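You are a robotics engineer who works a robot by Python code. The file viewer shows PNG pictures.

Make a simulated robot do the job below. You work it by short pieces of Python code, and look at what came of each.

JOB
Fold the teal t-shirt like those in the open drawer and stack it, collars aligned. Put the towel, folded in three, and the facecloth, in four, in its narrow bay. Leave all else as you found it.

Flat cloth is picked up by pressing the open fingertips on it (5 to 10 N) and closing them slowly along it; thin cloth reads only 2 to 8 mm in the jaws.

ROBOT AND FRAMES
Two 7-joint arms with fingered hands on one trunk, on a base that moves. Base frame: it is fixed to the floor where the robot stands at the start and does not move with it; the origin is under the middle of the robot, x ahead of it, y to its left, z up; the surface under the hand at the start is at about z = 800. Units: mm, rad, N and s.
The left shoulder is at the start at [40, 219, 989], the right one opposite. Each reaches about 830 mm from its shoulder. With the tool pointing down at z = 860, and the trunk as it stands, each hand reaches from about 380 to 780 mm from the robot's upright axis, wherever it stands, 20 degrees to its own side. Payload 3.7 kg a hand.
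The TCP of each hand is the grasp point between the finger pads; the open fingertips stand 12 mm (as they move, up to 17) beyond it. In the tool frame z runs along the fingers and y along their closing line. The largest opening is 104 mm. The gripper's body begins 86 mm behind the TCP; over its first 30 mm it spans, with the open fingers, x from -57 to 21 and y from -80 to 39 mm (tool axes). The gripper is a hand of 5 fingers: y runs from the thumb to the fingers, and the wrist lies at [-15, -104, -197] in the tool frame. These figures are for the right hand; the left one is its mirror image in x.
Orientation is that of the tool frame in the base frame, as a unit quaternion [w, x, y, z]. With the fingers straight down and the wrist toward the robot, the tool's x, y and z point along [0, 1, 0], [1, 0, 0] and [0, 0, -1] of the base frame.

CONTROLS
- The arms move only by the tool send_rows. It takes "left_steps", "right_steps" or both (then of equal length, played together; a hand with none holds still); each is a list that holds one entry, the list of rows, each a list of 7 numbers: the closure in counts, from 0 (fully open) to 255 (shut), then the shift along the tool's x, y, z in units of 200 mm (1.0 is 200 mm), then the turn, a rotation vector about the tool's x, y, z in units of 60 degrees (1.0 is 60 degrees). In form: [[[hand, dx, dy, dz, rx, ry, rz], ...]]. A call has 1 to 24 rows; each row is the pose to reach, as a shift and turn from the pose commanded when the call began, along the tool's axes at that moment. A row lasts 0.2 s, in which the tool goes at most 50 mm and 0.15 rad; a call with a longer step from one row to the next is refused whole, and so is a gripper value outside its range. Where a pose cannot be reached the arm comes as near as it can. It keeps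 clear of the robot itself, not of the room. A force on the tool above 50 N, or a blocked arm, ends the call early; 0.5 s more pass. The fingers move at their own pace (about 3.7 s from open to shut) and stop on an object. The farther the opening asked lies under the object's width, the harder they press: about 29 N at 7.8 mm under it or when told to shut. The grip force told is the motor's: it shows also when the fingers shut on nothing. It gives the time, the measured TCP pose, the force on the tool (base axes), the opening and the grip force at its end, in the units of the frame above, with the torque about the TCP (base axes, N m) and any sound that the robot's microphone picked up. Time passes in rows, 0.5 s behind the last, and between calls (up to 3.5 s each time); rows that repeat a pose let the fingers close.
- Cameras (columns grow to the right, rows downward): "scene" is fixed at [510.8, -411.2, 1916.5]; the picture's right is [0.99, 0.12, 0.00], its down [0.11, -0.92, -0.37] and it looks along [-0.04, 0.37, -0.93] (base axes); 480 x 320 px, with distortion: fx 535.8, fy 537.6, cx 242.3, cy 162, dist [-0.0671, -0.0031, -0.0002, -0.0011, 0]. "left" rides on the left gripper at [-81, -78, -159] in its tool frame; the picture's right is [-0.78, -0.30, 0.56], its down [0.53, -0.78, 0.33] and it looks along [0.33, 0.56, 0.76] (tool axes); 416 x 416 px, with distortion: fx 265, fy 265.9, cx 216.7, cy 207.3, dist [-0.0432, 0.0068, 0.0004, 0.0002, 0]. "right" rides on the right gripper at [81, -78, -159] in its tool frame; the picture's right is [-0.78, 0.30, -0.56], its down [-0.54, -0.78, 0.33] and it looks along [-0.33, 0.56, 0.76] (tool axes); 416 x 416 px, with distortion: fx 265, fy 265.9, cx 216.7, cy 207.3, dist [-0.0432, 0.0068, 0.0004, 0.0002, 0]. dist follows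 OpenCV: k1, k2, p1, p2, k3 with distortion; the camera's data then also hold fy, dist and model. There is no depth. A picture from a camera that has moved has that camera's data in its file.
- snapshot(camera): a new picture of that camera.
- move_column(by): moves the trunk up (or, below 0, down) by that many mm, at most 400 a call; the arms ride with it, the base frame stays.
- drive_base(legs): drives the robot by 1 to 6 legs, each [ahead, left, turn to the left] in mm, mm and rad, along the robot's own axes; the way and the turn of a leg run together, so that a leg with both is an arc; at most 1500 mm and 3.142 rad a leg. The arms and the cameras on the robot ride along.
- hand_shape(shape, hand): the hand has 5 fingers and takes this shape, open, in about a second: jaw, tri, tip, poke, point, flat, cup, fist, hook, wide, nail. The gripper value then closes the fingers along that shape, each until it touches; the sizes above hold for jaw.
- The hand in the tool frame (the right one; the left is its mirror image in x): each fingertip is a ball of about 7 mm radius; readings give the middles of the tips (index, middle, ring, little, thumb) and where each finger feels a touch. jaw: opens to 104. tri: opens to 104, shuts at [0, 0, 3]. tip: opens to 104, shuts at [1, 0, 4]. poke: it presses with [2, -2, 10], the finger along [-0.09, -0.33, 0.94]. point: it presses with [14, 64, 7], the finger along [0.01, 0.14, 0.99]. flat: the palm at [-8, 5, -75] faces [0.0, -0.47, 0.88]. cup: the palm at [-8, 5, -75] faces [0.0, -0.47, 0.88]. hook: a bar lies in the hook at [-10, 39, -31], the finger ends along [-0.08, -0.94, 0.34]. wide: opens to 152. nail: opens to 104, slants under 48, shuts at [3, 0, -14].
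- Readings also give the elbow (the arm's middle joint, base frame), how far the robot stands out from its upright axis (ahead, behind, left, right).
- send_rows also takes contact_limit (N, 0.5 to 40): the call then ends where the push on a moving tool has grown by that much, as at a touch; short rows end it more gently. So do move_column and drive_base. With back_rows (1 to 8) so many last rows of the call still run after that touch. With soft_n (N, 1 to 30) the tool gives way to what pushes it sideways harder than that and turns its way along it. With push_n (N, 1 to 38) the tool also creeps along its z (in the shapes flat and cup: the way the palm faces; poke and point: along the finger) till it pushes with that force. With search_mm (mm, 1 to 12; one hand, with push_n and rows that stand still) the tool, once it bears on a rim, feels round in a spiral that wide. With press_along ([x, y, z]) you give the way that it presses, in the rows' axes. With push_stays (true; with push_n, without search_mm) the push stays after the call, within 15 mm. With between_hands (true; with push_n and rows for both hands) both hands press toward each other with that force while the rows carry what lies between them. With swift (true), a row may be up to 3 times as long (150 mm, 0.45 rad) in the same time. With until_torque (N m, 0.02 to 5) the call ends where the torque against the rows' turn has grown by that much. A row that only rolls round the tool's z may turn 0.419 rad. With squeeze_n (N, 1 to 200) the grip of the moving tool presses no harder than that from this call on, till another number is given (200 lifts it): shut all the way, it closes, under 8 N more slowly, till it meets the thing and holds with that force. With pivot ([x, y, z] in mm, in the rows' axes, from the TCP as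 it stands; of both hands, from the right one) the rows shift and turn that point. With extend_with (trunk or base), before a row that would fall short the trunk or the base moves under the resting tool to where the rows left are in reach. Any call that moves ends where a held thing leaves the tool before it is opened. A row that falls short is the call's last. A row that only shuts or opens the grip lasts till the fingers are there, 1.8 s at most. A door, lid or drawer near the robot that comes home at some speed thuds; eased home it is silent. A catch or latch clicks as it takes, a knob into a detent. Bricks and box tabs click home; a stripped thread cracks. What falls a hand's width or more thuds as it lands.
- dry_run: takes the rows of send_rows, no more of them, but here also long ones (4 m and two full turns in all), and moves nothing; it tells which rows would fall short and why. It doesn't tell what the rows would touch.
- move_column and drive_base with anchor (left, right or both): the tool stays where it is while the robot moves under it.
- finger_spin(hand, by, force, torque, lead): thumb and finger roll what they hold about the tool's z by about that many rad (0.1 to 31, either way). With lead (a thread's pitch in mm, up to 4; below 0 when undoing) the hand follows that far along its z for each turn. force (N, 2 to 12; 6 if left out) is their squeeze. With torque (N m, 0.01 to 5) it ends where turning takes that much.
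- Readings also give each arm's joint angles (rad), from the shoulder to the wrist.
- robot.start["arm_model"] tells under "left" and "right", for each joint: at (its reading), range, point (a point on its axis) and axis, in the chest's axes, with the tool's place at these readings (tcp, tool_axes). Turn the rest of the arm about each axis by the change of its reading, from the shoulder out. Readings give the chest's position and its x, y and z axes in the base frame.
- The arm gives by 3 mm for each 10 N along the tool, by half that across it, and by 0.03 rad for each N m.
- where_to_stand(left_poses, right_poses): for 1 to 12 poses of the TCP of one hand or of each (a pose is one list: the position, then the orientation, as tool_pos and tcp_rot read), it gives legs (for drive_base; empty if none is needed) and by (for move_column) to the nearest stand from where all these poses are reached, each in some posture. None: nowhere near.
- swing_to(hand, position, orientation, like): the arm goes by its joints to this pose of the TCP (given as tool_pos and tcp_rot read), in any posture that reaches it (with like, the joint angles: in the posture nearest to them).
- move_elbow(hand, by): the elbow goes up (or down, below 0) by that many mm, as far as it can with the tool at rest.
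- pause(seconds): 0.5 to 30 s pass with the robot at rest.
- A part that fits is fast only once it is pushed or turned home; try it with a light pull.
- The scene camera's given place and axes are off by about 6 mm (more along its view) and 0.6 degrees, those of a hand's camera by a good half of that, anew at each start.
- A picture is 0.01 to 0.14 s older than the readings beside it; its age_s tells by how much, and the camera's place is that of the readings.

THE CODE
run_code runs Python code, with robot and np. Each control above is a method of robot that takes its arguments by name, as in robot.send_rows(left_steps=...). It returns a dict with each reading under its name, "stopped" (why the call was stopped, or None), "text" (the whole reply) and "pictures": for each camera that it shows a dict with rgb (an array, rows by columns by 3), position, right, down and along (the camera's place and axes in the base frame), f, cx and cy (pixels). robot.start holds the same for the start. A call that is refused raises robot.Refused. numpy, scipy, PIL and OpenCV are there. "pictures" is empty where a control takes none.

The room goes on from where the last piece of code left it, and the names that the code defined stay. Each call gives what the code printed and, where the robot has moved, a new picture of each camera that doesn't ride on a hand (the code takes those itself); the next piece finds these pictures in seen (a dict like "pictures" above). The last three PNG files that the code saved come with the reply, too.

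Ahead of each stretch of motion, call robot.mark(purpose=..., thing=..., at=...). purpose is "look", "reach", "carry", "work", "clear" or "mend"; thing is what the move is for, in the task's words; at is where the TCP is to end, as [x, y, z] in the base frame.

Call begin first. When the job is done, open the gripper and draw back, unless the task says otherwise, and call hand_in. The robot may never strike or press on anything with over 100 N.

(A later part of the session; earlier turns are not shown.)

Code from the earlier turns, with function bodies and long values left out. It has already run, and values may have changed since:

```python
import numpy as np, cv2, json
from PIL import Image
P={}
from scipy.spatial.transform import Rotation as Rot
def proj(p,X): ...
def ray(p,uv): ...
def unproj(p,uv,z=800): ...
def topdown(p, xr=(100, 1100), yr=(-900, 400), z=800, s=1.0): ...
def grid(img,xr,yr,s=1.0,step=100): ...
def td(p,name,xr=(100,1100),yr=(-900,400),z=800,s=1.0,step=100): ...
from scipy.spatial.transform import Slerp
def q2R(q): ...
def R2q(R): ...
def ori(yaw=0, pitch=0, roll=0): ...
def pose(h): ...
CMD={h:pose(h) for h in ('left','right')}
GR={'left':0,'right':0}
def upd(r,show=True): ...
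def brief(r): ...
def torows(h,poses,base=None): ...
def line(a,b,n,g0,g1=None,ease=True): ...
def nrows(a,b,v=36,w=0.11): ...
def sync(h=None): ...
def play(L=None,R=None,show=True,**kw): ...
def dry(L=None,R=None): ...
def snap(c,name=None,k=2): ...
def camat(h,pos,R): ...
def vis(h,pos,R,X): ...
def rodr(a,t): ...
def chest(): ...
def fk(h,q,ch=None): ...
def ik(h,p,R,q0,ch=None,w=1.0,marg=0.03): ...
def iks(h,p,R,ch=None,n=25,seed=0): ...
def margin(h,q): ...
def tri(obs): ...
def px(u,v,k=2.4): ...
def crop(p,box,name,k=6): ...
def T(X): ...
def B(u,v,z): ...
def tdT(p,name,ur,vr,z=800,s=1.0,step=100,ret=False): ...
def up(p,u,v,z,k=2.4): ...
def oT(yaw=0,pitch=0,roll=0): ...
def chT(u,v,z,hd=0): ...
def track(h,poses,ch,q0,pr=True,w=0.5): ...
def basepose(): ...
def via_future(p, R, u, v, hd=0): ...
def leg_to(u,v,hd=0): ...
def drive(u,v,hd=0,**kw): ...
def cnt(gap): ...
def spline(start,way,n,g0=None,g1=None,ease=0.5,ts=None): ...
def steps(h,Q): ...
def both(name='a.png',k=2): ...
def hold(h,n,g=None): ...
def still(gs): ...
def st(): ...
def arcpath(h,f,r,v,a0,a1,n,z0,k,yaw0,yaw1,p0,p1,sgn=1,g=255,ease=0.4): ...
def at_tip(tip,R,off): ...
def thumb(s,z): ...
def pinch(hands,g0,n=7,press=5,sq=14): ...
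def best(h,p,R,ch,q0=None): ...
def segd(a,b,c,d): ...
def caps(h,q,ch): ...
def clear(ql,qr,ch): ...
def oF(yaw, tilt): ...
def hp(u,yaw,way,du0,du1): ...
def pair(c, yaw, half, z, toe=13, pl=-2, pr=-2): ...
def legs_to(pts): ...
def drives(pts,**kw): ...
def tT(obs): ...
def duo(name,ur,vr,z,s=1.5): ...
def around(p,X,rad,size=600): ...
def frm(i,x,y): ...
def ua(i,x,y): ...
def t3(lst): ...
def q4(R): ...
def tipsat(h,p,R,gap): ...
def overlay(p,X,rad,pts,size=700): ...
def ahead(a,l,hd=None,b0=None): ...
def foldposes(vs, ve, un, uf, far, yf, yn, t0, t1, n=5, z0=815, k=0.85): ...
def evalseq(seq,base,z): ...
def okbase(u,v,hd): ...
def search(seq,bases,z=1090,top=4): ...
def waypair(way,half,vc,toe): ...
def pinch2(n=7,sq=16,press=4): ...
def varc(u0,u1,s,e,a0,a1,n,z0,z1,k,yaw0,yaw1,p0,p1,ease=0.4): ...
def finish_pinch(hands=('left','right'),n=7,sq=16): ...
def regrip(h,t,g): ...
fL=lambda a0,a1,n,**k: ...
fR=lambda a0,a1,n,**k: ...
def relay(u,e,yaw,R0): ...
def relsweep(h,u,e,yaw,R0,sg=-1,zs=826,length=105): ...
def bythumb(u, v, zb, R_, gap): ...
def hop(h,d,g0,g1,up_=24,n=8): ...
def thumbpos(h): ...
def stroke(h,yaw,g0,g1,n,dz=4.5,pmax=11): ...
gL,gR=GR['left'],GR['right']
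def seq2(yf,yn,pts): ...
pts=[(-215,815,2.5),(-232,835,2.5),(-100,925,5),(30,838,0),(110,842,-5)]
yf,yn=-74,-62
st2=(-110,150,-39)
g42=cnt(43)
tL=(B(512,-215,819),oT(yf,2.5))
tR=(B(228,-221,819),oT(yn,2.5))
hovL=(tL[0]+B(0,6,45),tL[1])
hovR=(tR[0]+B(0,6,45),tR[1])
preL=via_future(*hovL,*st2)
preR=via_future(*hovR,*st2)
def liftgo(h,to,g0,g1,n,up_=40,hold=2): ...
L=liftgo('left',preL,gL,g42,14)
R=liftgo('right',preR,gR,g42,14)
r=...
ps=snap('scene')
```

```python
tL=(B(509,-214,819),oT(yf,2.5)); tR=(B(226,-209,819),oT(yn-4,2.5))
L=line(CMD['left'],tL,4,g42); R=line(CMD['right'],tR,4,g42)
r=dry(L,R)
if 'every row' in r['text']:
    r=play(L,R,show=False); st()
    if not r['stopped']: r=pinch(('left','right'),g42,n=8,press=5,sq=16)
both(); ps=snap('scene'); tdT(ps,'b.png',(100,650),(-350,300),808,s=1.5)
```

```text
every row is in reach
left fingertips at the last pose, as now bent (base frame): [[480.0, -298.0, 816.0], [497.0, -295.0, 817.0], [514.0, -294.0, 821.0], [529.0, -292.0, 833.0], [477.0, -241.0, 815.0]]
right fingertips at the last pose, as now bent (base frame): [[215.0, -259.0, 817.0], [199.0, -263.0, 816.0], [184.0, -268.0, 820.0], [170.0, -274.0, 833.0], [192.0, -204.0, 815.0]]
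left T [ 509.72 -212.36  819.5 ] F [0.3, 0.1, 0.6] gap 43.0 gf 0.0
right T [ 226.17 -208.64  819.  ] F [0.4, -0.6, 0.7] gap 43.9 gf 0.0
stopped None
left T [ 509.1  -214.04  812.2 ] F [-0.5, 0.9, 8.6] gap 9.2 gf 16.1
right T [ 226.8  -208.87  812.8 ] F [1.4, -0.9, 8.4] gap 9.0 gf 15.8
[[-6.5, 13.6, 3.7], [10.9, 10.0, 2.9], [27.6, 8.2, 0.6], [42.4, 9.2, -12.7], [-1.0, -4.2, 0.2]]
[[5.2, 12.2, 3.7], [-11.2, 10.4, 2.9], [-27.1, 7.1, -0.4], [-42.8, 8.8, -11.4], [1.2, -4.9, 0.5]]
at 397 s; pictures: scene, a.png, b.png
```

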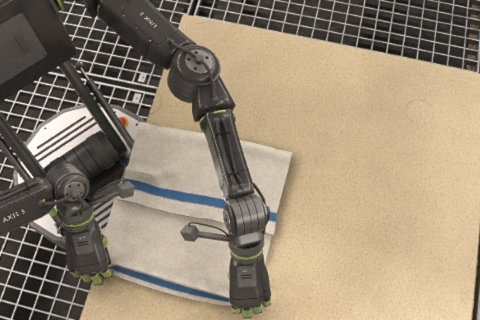

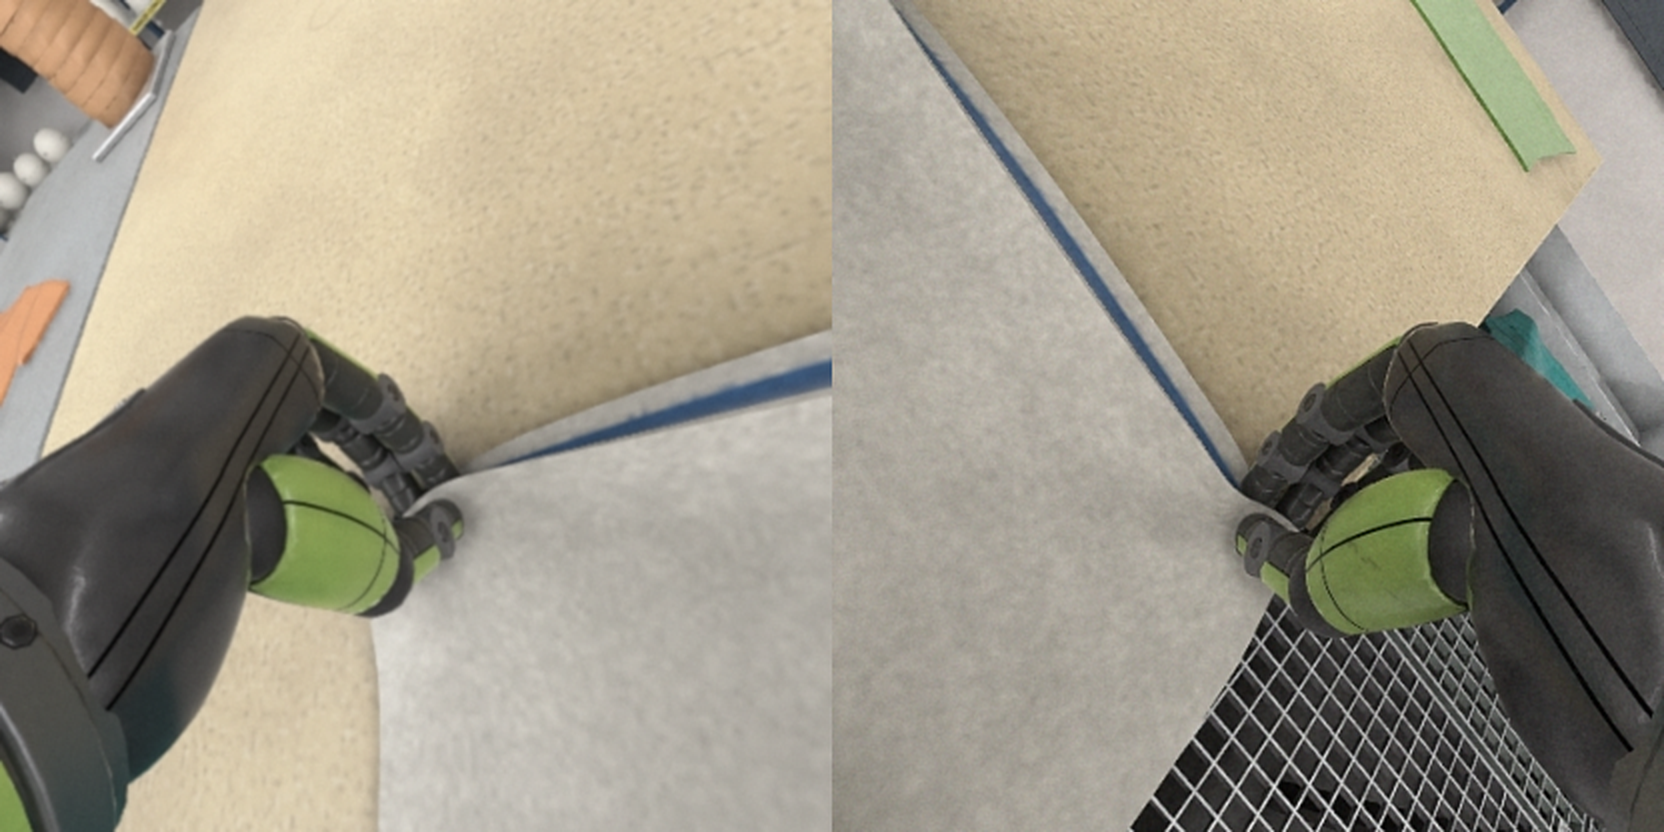

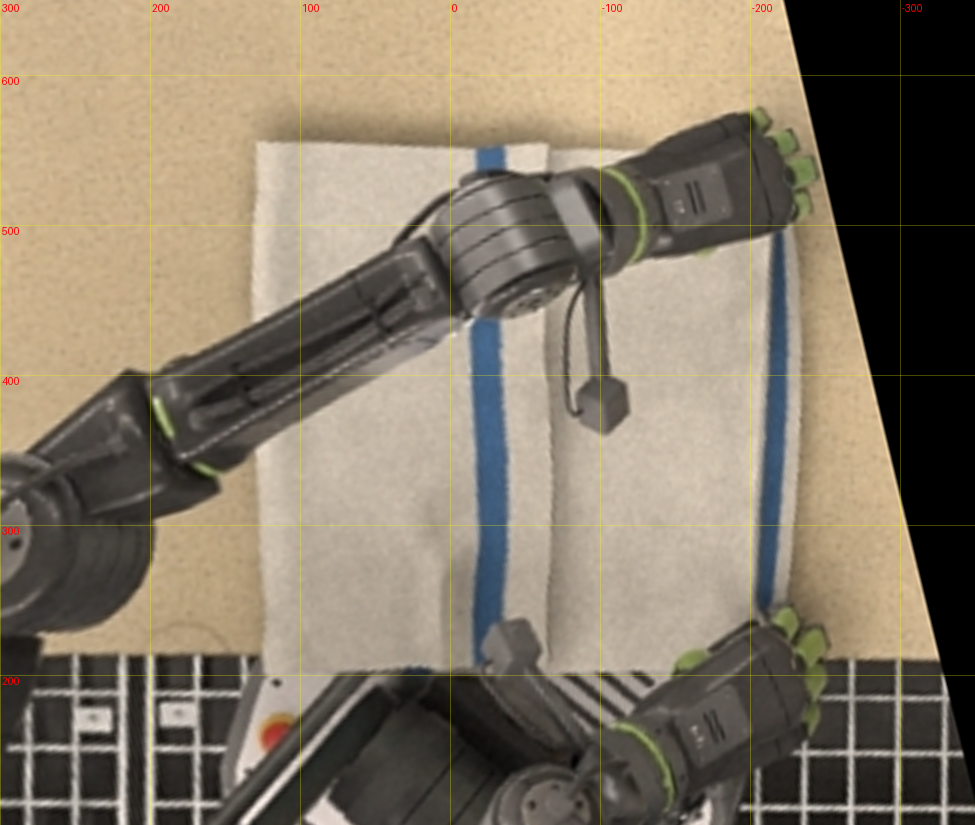

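```python
robot.mark(purpose='work',thing='towel: fold the right third over',at=[float(x) for x in B(515,42,838)])
L=varc(509,514,-214,43,0,180,17,816,838,0.88,yf,yf-4,2.5,0); R=varc(227,231,-209,43,0,180,17,817,838,0.88,yn-4,yn-8,2.5,0)
print(steps('left',L),steps('right',R)); r=dry(L,R)
if 'every row' in r['text']: r=play(L,R,show=False); print(r['stopped']); st()
both(); ps=snap('scene'); tdT(ps,'b.png',(100,650),(-350,300),812,s=1.5)
```

```text
(np.float64(29.1), 0.008) (np.float64(28.6), 0.008)
every row is in reach
left fingertips at the last pose, as now bent (base frame): [[511.0, -28.0, 835.0], [527.0, -24.0, 836.0], [544.0, -20.0, 839.0], [559.0, -20.0, 851.0], [514.0, -11.0, 839.0]]
right fingertips at the last pose, as now bent (base frame): [[242.0, 8.0, 835.0], [226.0, 5.0, 836.0], [209.0, 5.0, 839.0], [194.0, -2.0, 851.0], [234.0, 23.0, 838.0]]
None
left T [514.34  43.91 838.6 ] F [0.3, 0.3, 0.6] gap 7.2 gf 16.3
right T [231.23  43.76 838.7 ] F [0.7, -0.3, 1.3] gap 7.6 gf 16.6
at 402 s; pictures: scene, a.png, b.png
```

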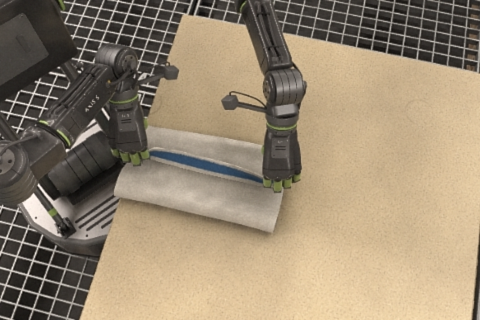

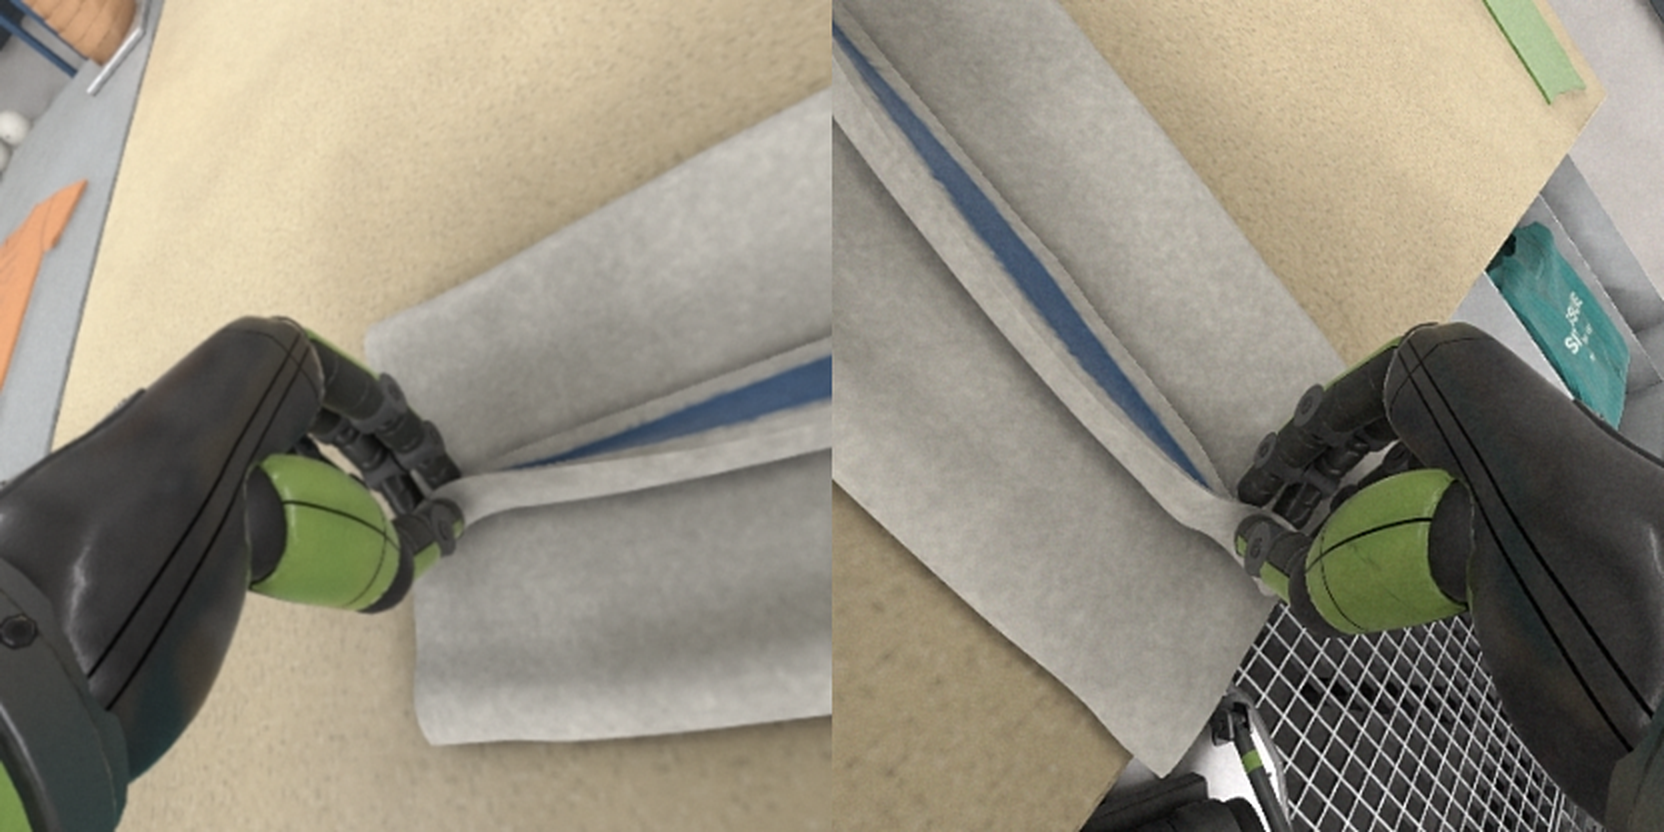

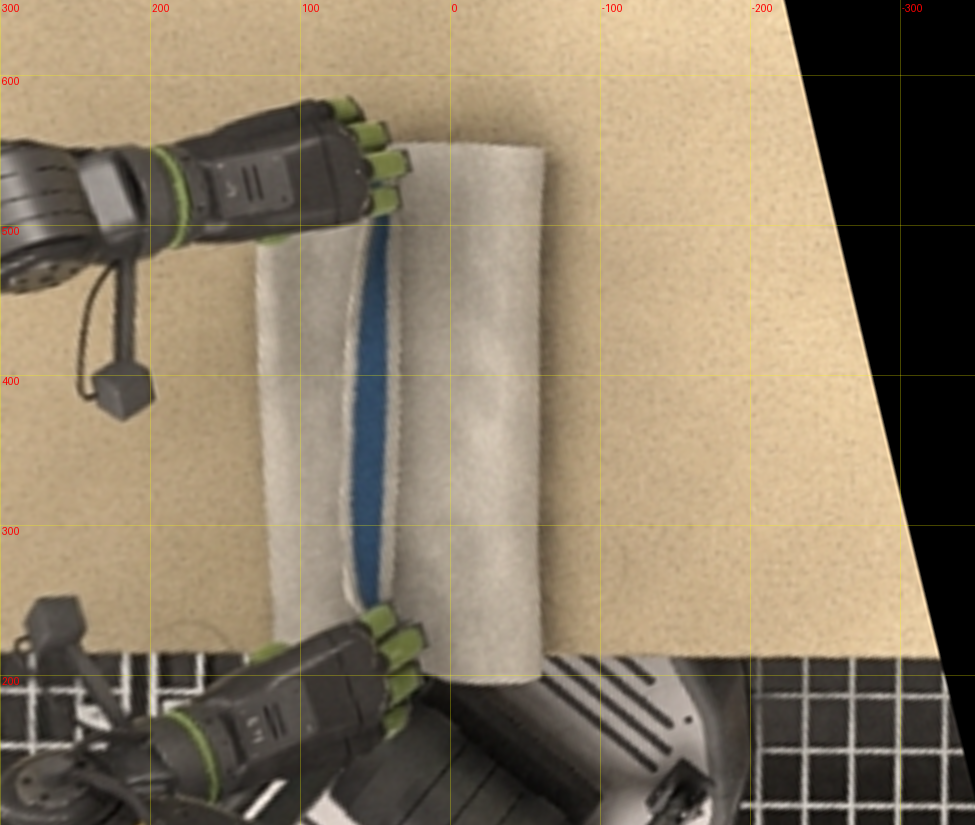

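```python
def openstroke(h,u,v0,sg,yaw,z0,z1,length,gap=30,n=11):
    Q=[]
    for i in range(1,n+1):
        gp=min(gap,9+5.2*i); d=length*(0.42*i/n+0.58*(i/n)**2)
        z=z0 if d<0.6*length else z0+(z1-z0)*(d/length-0.6)/0.4
        Q.append((B(u,v0+sg*d,z),oT(yaw,-min(4,i)),cnt(gp)))
    return Q
L=openstroke('left',514,43,1,yf-4,836,843,70); R=openstroke('right',231,43,1,yn-8,836,843,70)
r=dry(L,R)
if 'every row' in r['text']: r=play(L,R,show=False); print(r['stopped']); st()
both(); ps=snap('scene'); tdT(ps,'b.png',(100,650),(-350,300),812,s=1.5)
```

```text
right hand would fall short: row 9, 10, 11 (row 9: joint 2, 6 at its end (1 is at the shoulder); short by 9.0 mm and 0.0 rad; no clear posture reaches the last pose from here; it does with the base 0.0 mm ahead and 100.0 to the left; it does with the tool turned by [0.262, 0.052, 0.0] rad about the base axes; with extend_with the robot looks for a place from which the rows are in reach)
left fingertips at the last pose, as now bent (base frame): [[518.0, 41.0, 839.0], [535.0, 45.0, 840.0], [551.0, 51.0, 843.0], [567.0, 49.0, 855.0], [521.0, 57.0, 843.0]]
right fingertips at the last pose, as now bent (base frame): [[250.0, 77.0, 838.0], [234.0, 74.0, 839.0], [217.0, 75.0, 843.0], [202.0, 67.0, 854.0], [241.0, 92.0, 843.0]]
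at 402 s; pictures: scene, a.png, b.png
```

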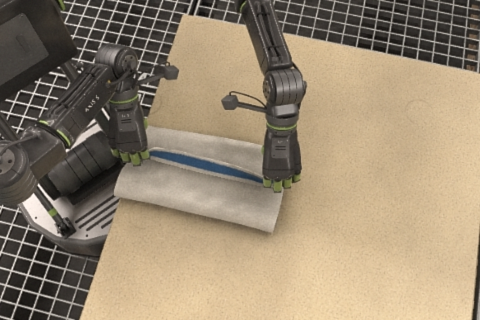

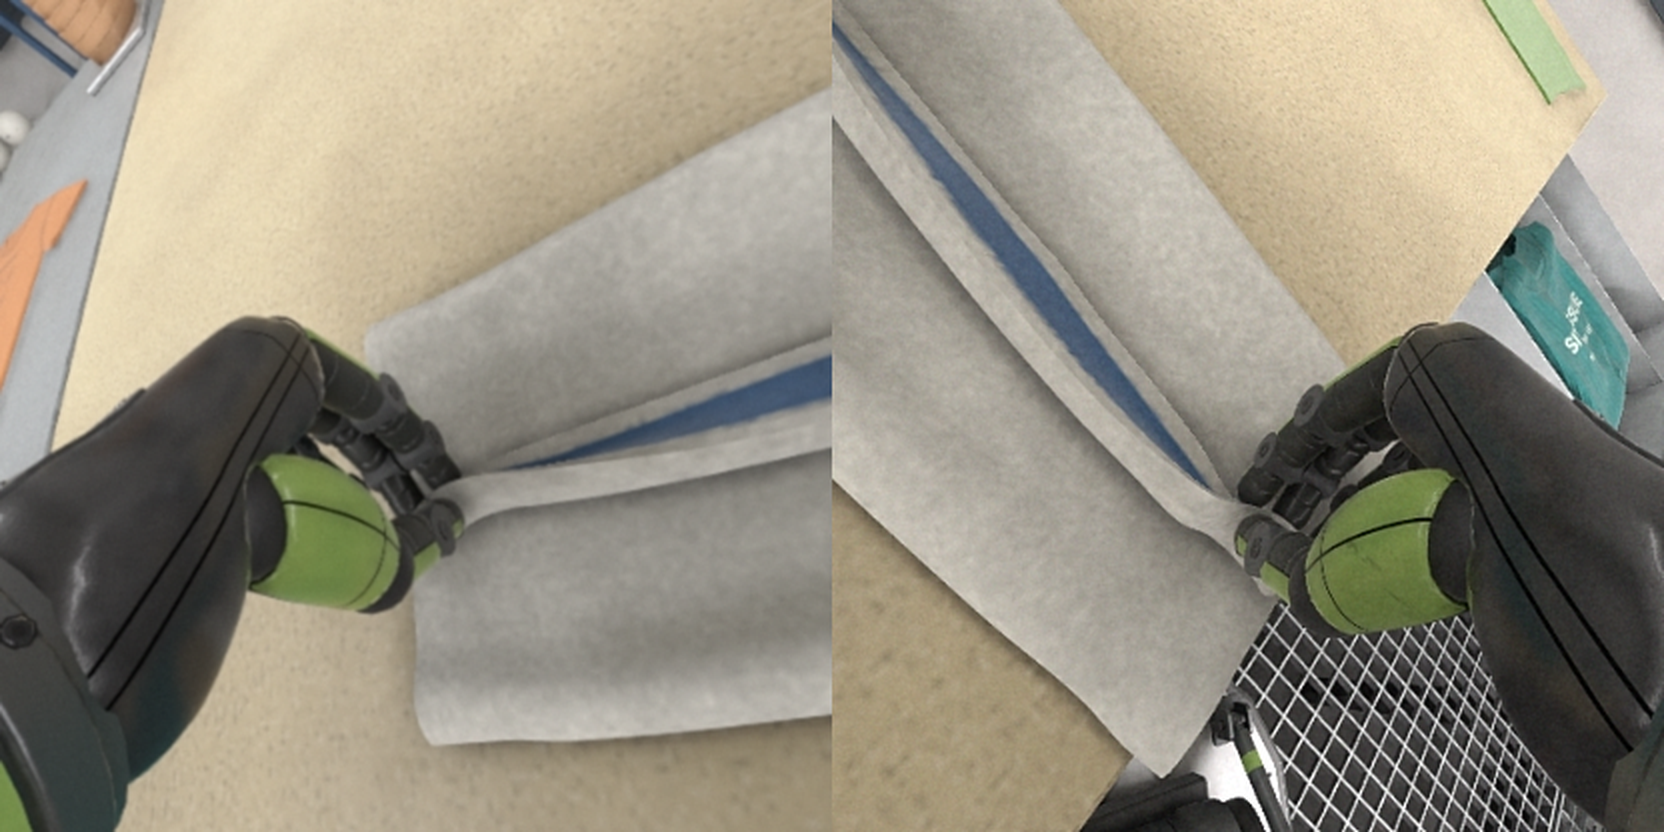

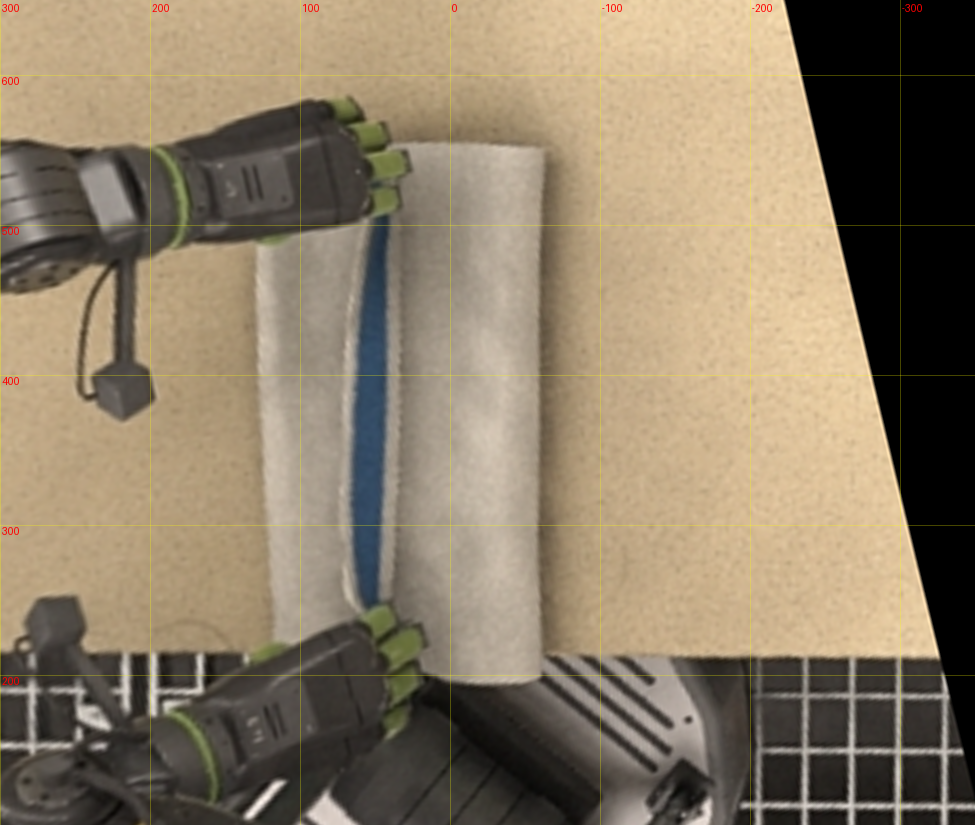

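```python
R=[(q[0]+B(14*max(0,(i-3)/7),0,0),oT(yn-8+26*max(0,(i-2)/8),-min(3,i+1)),q[2]) for i,q in enumerate(openstroke('right',231,43,1,yn-8,836,843,66))]
L=openstroke('left',514,43,1,yf-4,836,843,68)
r=dry(L,R)
if 'every row' in r['text']:
    r=play(L,R,show=False); print(r['stopped']); st()
    both(); ps=snap('scene'); tdT(ps,'b.png',(100,650),(-350,300),812,s=1.5)
```

```text
every row is in reach
left fingertips at the last pose, as now bent (base frame): [[518.0, 39.0, 839.0], [535.0, 43.0, 840.0], [551.0, 49.0, 843.0], [566.0, 47.0, 855.0], [520.0, 55.0, 843.0]]
right fingertips at the last pose, as now bent (base frame): [[267.0, 76.0, 839.0], [254.0, 66.0, 840.0], [238.0, 59.0, 843.0], [227.0, 46.0, 855.0], [252.0, 85.0, 842.0]]
None
left T [513.74 110.97 843.1 ] F [0.6, 0.2, 0.5] gap 29.2 gf 0.1
right T [244.63 108.99 843.5 ] F [1.0, -1.1, 0.5] gap 28.6 gf 0.0
at 404 s; pictures: scene, a.png, b.png
```

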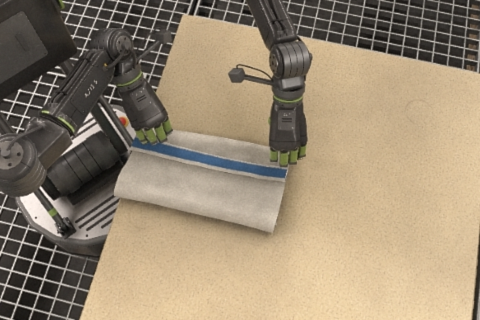

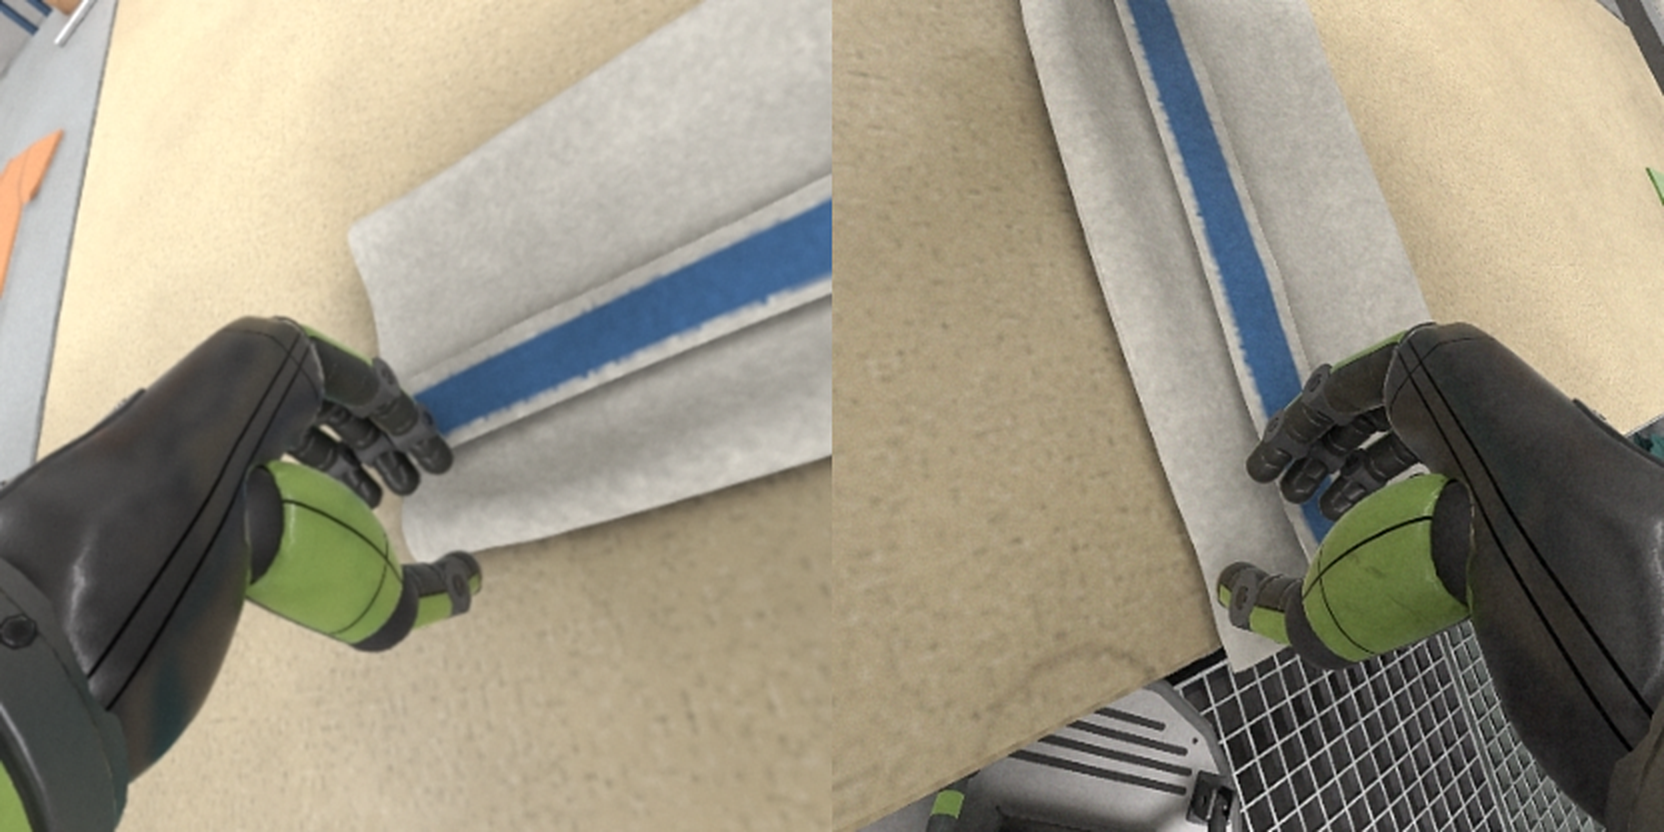

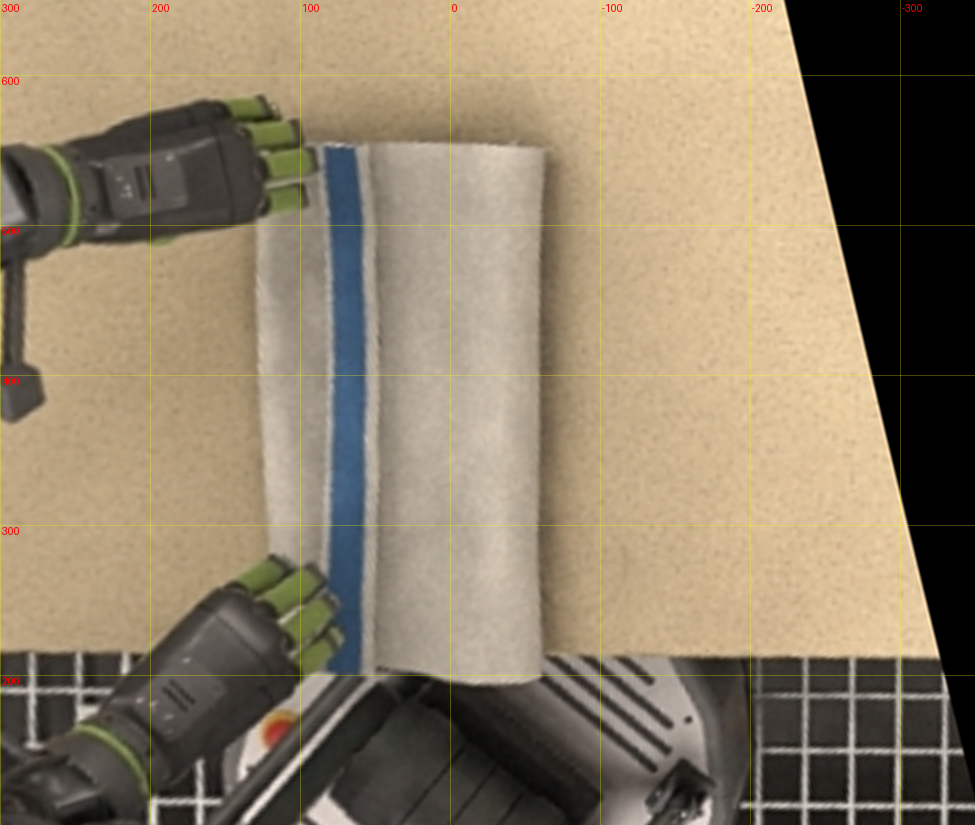

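```python
for z in (812,818,824,830):
    print(z,'stripe edge L',np.round(up(P['left'],620,290,z,2)),'R',np.round(up(P['right'],405,200,z,2)),'scene',np.round(T(unproj(ps,proj(ps,np.array([B(430,58,812)]))[0],z))[0]))
def byfing(u,v,zb,R_,gap):
    return B(u,v,zb+7)-R_.apply([0,gap/2+7.3,3.8])
def tstroke(h,yaw,g0,g1,n,dz=3.0,pmax=8):
    p,R_=CMD[h]; f=p+R_.apply([0,g0/2+7.3,3.8]); Q=[]
    for i in range(1,n+1):
        gp=g0+(g1-g0)*i/n; pit=-min(pmax,np.degrees(np.arcsin(dz/(gp+14.6)))); Rn=oT(yaw,pit)
        Q.append((f-Rn.apply([0,gp/2+7.3,3.8]),Rn,cnt(gp)))
    return Q
robot.mark(purpose='mend',thing='towel: stroke the curled border flat',at=[float(x) for x in B(505,60,822)])
RL=oT(-82,-8); RR=oT(-74,-8); g6=cnt(6)
dL=(byfing(503,12,815,RL,6),RL); dR=(byfing(252,12,815,RR,6),RR)
def hop2(h,d,g0,g1,n=9):
    p,R_=CMD[h]
    Q=spline((p,R_),[((p+d[0])/2*[1,1,0]+[0,0,852],Slerp([0,1],Rot.concatenate([R_,d[1]]))(0.6)),(d[0]+B(0,3,16),d[1]),d],n,g0,ts=[0,0.4,0.8,1])
    gs=list(np.linspace(g0,g1,6)[1:])+[g1]*(n-5)
    return [(q[0],q[1],g_) for q,g_ in zip(Q,gs)]
L=hop2('left',dL,GR['left'],g6); R=hop2('right',dR,GR['right'],g6)
print(steps('left',L),steps('right',R))
sv=dict(CMD); CMD['left']=dL; CMD['right']=dR; L2=tstroke('left',-82,6,78,5); R2=tstroke('right',-74,6,78,5); CMD.update(sv)
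r=dry(L+L2,R+R2)
```

```text
812 stripe edge L [431.  39. 812.] R [402.  43. 812.] scene [430.  58. 812.]
818 stripe edge L [431.  43. 818.] R [397.  48. 818.] scene [431.  56. 818.]
824 stripe edge L [430.  47. 824.] R [393.  54. 824.] scene [431.  54. 824.]
830 stripe edge L [430.  50. 830.] R [388.  59. 830.] scene [432.  51. 830.]
(np.float64(18.5), 0.018) (np.float64(17.9), 0.102)
every row is in reach
left fingertips at the last pose, as now bent (base frame): [[494.0, -21.0, 823.0], [511.0, -21.0, 823.0], [528.0, -21.0, 827.0], [542.0, -23.0, 839.0], [499.0, 24.0, 826.0]]
right fingertips at the last pose, as now bent (base frame): [[253.0, 8.0, 822.0], [236.0, 5.0, 822.0], [221.0, 2.0, 826.0], [205.0, -3.0, 838.0], [240.0, 51.0, 824.0]]
at 404 s; pictures: scene
```

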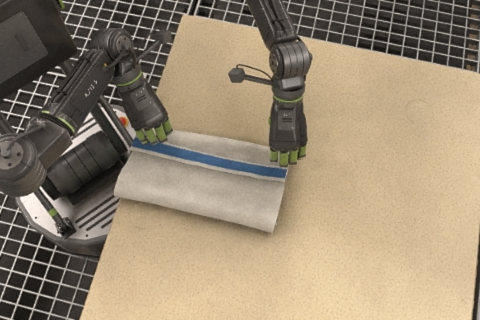

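```python
r=play(L,R,show=False); print(r['stopped']); st()
if not r['stopped']:
    L=[(*CMD['left'],g6)]*4+tstroke('left',-82,6,80,14); R=[(*CMD['right'],g6)]*4+tstroke('right',-74,6,80,14)
    r=play(L,R,push_n=3.5,show=False); print(r['stopped']); st()
both(); ps=snap('scene'); tdT(ps,'b.png',(100,650),(-350,300),812,s=1.5)
```

```text
None
left T [501.52  21.21 827.6 ] F [0.6, 0.2, 0.5] gap 5.0 gf 0.0
right T [249.1   21.24 826.8 ] F [0.6, -0.4, 1.1] gap 6.8 gf 0.1
None
left T [496.74  58.81 821.9 ] F [0.5, -0.7, 3.1] gap 81.8 gf 14.7
right T [239.13  57.44 823.2 ] F [0.3, -1.0, 3.1] gap 83.4 gf 8.1
at 412 s; pictures: scene, a.png, b.png
```

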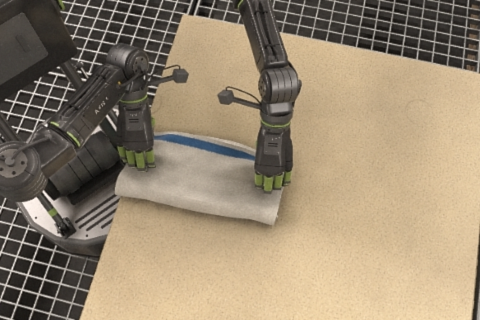

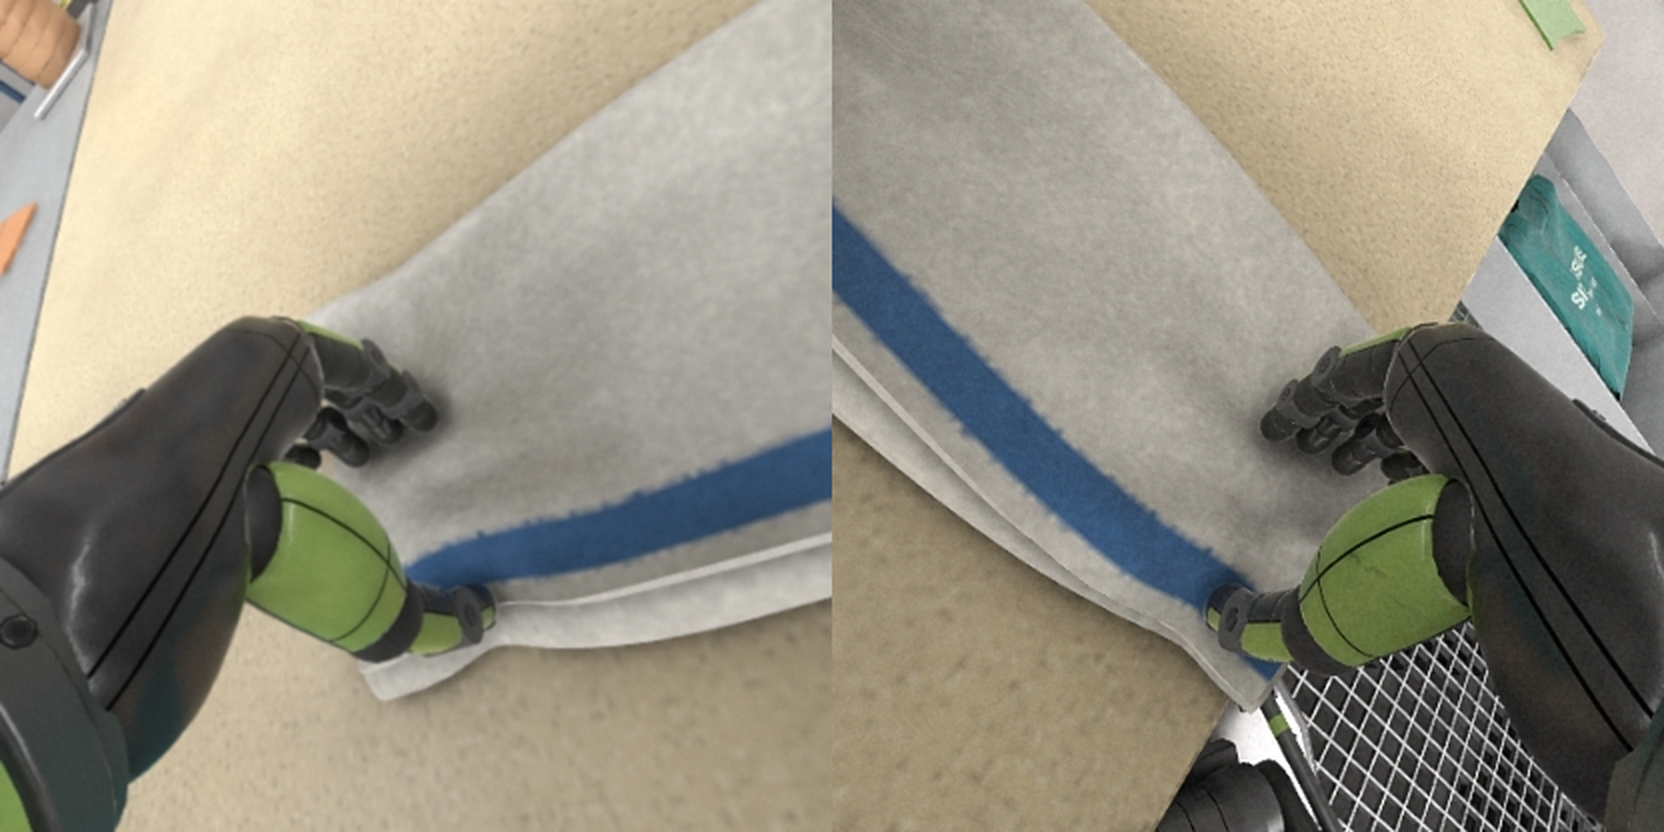

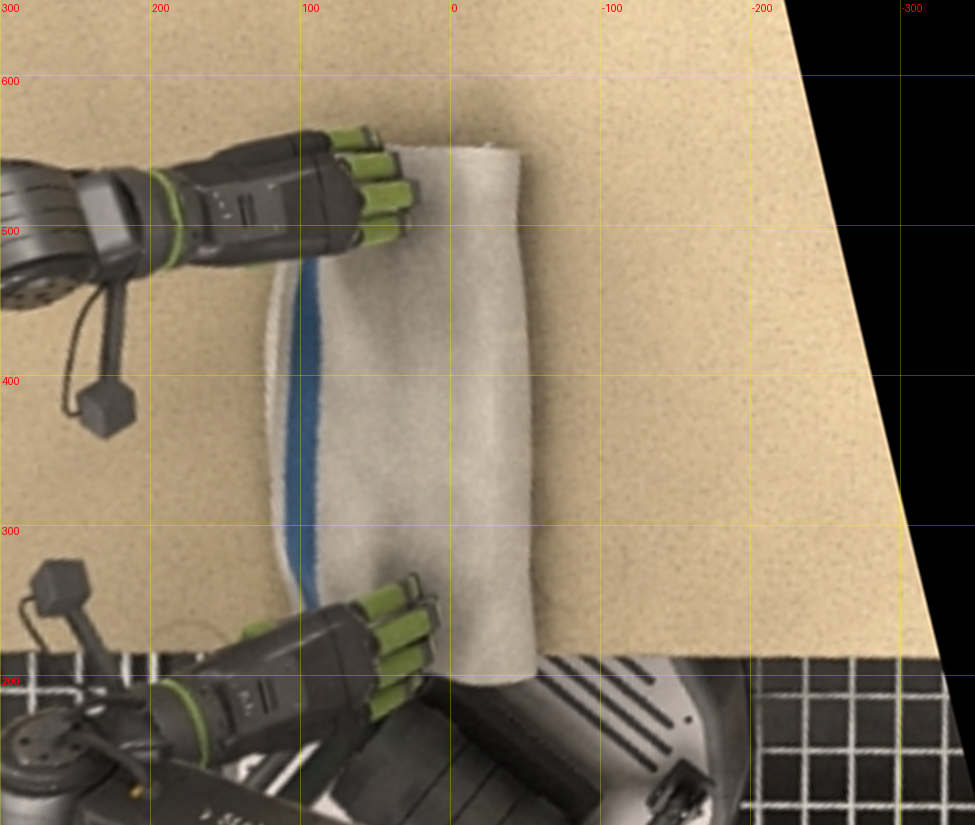

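```python
g50=cnt(50)
def offand(h,to):
    p,R_=CMD[h]; Q=[(p+[0,0,1],R_,cnt(90)),(p+[0,0,2],R_,cnt(95))]
    Z=spline((p+[0,0,2],R_),[(p+[0,0,22],R_),to],10,0,ts=[0,0.3,1])
    gs=[cnt(95)]*2+list(np.linspace(cnt(90),g50,8))
    return Q+[(q[0],q[1],x) for q,x in zip(Z,gs)]
tL=(B(508,95,821),oT(-82,11)); tR=(B(238,88,821),oT(-68,11))
robot.mark(purpose='reach',thing='folded towel, by its long edge',at=[float(x) for x in tL[0]])
L=offand('left',(tL[0]+[0,0,26],tL[1])); R=offand('right',(tR[0]+[0,0,26],tR[1]))
r=dry(L+[(*tL,g50)],R+[(*tR,g50)])
if 'every row' in r['text']:
    r=play(L,R,show=False); print(r['stopped']); st()
    both(); ps=snap('scene'); tdT(ps,'b.png',(100,650),(-350,300),812,s=1.5)
```

```text
right hand would fall short: row 8, 9, 10, 11, 12, 13 (row 8: joint 2, 6 at its end (1 is at the shoulder); short by 6.0 mm and 0.052 rad; no clear posture reaches the last pose from here; it does with the base 0.0 mm ahead and 100.0 to the left; it does with the tool turned by [0.244, 0.07, 0.0] rad about the base axes; with extend_with the robot looks for a place from which the rows are in reach)
left fingertips at the last pose, as now bent (base frame): [[510.0, 6.0, 822.0], [527.0, 5.0, 823.0], [543.0, 13.0, 825.0], [559.0, 13.0, 837.0], [515.0, 65.0, 812.0]]
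right fingertips at the last pose, as now bent (base frame): [[261.0, 27.0, 824.0], [245.0, 21.0, 824.0], [227.0, 23.0, 827.0], [214.0, 19.0, 839.0], [237.0, 90.0, 811.0]]
at 412 s; pictures: scene
```

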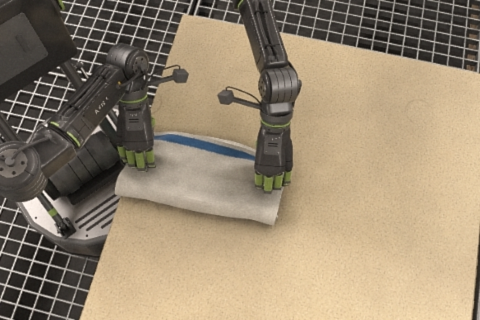

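```python
def seqbay(un,uf,yf,yn):
    return [((B(uf,v,z),oT(yf,p)),(B(un,v,z),oT(yn,p))) for v,z,p in [(-1140,800,5),(-1070,740,15),(-1005,640,25)]]
for un,uf in [(-195,75)]:
  for yf,yn in [(-80,-62),(-72,-55)]:
    sq_=seqbay(un,uf,yf,yn)
    for z in (1000,940):
      for b_ in [(-586,-850,-35),(-586,-900,-30),(-570,-830,-35),(-586,-800,-38),(-570,-880,-25)]:
        print(yf,yn,z,b_,[evalseq([q],b_,z)[:3] for q in sq_])
print(evalseq([(tL,tR)],(-125,215,-36),1088)[:3],evalseq([(tL,tR)],(-120,200,-39),1088)[:3],evalseq([(tL,tR)],(-135,200,-33),1088)[:3])
```

```text
-80 -62 1000 (-586, -850, -35) [(0.0, 103, 158), (0.0, 114, 99), (0.0, 89, -15)]
-80 -62 1000 (-586, -900, -30) [(0.0, 98, 143), (0.0, 110, 82), (26.5, 92, 42)]
-80 -62 1000 (-570, -830, -35) [(0.0, 108, 157), (0.0, 114, 98), (0.0, 105, -21)]
-80 -62 1000 (-586, -800, -38) [(0.3, 86, 165), (0.0, 114, 124), (0.0, 100, 30)]
-80 -62 1000 (-570, -880, -25) [(0.0, 89, 139), (0.0, 110, 85), (11.3, 105, 42)]
-80 -62 940 (-586, -850, -35) [(0.0, 101, 158), (0.0, 114, 99), (13.0, 108, 46)]
-80 -62 940 (-586, -900, -30) [(0.0, 97, 143), (0.0, 114, 82), (29.5, 103, 43)]
-80 -62 940 (-570, -830, -35) [(0.0, 108, 157), (0.0, 114, 98), (4.1, 116, 39)]
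-80 -62 940 (-586, -800, -38) [(1.4, 82, 170), (0.0, 114, 124), (0.0, 112, 61)]
-80 -62 940 (-570, -880, -25) [(0.0, 85, 138), (0.0, 114, 85), (11.8, 118, 43)]
-72 -55 1000 (-586, -850, -35) [(0.0, 114, 153), (0.0, 123, 94), (0.0, 102, 18)]
-72 -55 1000 (-586, -900, -30) [(0.0, 108, 137), (0.0, 116, 75), (0.0, 85, -27)]
-72 -55 1000 (-570, -830, -35) [(0.0, 118, 153), (0.0, 123, 92), (0.0, 119, 16)]
-72 -55 1000 (-586, -800, -38) [(0.0, 108, 163), (0.0, 123, 120), (0.0, 117, 55)]
-72 -55 1000 (-570, -880, -25) [(0.0, 103, 132), (0.0, 120, 76), (2.9, 106, 28)]
-72 -55 940 (-586, -850, -35) [(0.0, 112, 157), (0.0, 123, 94), (1.4, 117, 33)]
-72 -55 940 (-586, -900, -30) [(0.0, 107, 137), (0.0, 123, 75), (18.7, 111, 29)]
-72 -55 940 (-570, -830, -35) [(0.0, 118, 156), (0.0, 123, 92), (0.0, 128, 30)]
-72 -55 940 (-586, -800, -38) [(0.0, 105, 168), (0.0, 123, 120), (0.0, 128, 55)]
-72 -55 940 (-570, -880, -25) [(0.0, 101, 132), (0.0, 123, 76), (3.6, 125, 28)]
(5.7, 100, 43) (20.8, 105, 30) (7.3, 100, 53)
at 412 s; pictures: none, as the robot has not moved
```

```python
tL=(B(508,95,821),oT(-80,11)); tR=(B(240,88,821),oT(-60,11)); st3=(-130,215,-35)
print(evalseq([(tL,tR)],st3,1088)[:3])
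preL=via_future(tL[0]+[0,0,28],tL[1],*st3); preR=via_future(tR[0]+[0,0,28],tR[1],*st3); print(T(preL[0]),T(preR[0]))
L=offand('left',preL); R=offand('right',preR)
r=dry(L,R)
if 'every row' in r['text']:
    r=play(L,R,show=False); print(r['stopped']); st()
    if not r['stopped']: r=drive(*st3)
    st(); both(); ps=snap('scene'); tdT(ps,'b.png',(100,650),(-350,300),812,s=1.5); duo('c.png',(150,600),(-120,200),814,s=2)
```

```text
(0.0, 112, 39)
[518.41 -17.11 849.  ] [250.59  -5.16 849.  ]
every row is in reach
left fingertips at the last pose, as now bent (base frame): [[506.0, -106.0, 850.0], [523.0, -108.0, 850.0], [539.0, -101.0, 853.0], [555.0, -101.0, 865.0], [513.0, -47.0, 840.0]]
right fingertips at the last pose, as now bent (base frame): [[266.0, -65.0, 852.0], [250.0, -73.0, 852.0], [232.0, -72.0, 855.0], [219.0, -77.0, 867.0], [238.0, -4.0, 840.0]]
None
left T [518.22 -17.55 847.5 ] F [0.0, 0.0, 0.5] gap 47.5 gf 0.0
right T [250.46  -4.88 848.3 ] F [0.9, -0.5, 0.6] gap 47.9 gf 0.1
leg [-56.92  41.45   0.07]
t 416.3 stopped: None base [-106.3, 227.9, -0.719] chest [-104.1, 228.5, 1087.6]
  left [514.4, 37.0, 847.5] z [ 0.01 -0.19 -0.98] y [ 0.06 -0.98  0.19] F [-0.1, 0.2, 0.4] gap 49.4 gf 0.0 elb [371.0, 430.0, 1019.0]
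  right [247.7, 60.5, 848.6] z [ 0.08 -0.18 -0.98] y [ 0.39 -0.9   0.19] F [0.9, -0.2, 0.8] gap 49.8 gf 0.0 elb [71.0, -86.2, 1080.8]
base T [-131.42  214.4     0.  ] -34.69566546990619
left T [506.9   94.99 847.5 ] F [-0.1, 0.2, 0.4] gap 49.4 gf 0.0
right T [239.26  88.15 848.6 ] F [0.9, -0.2, 0.8] gap 49.8 gf 0.0
at 416 s; pictures: scene, a.png, b.png, c.png
```

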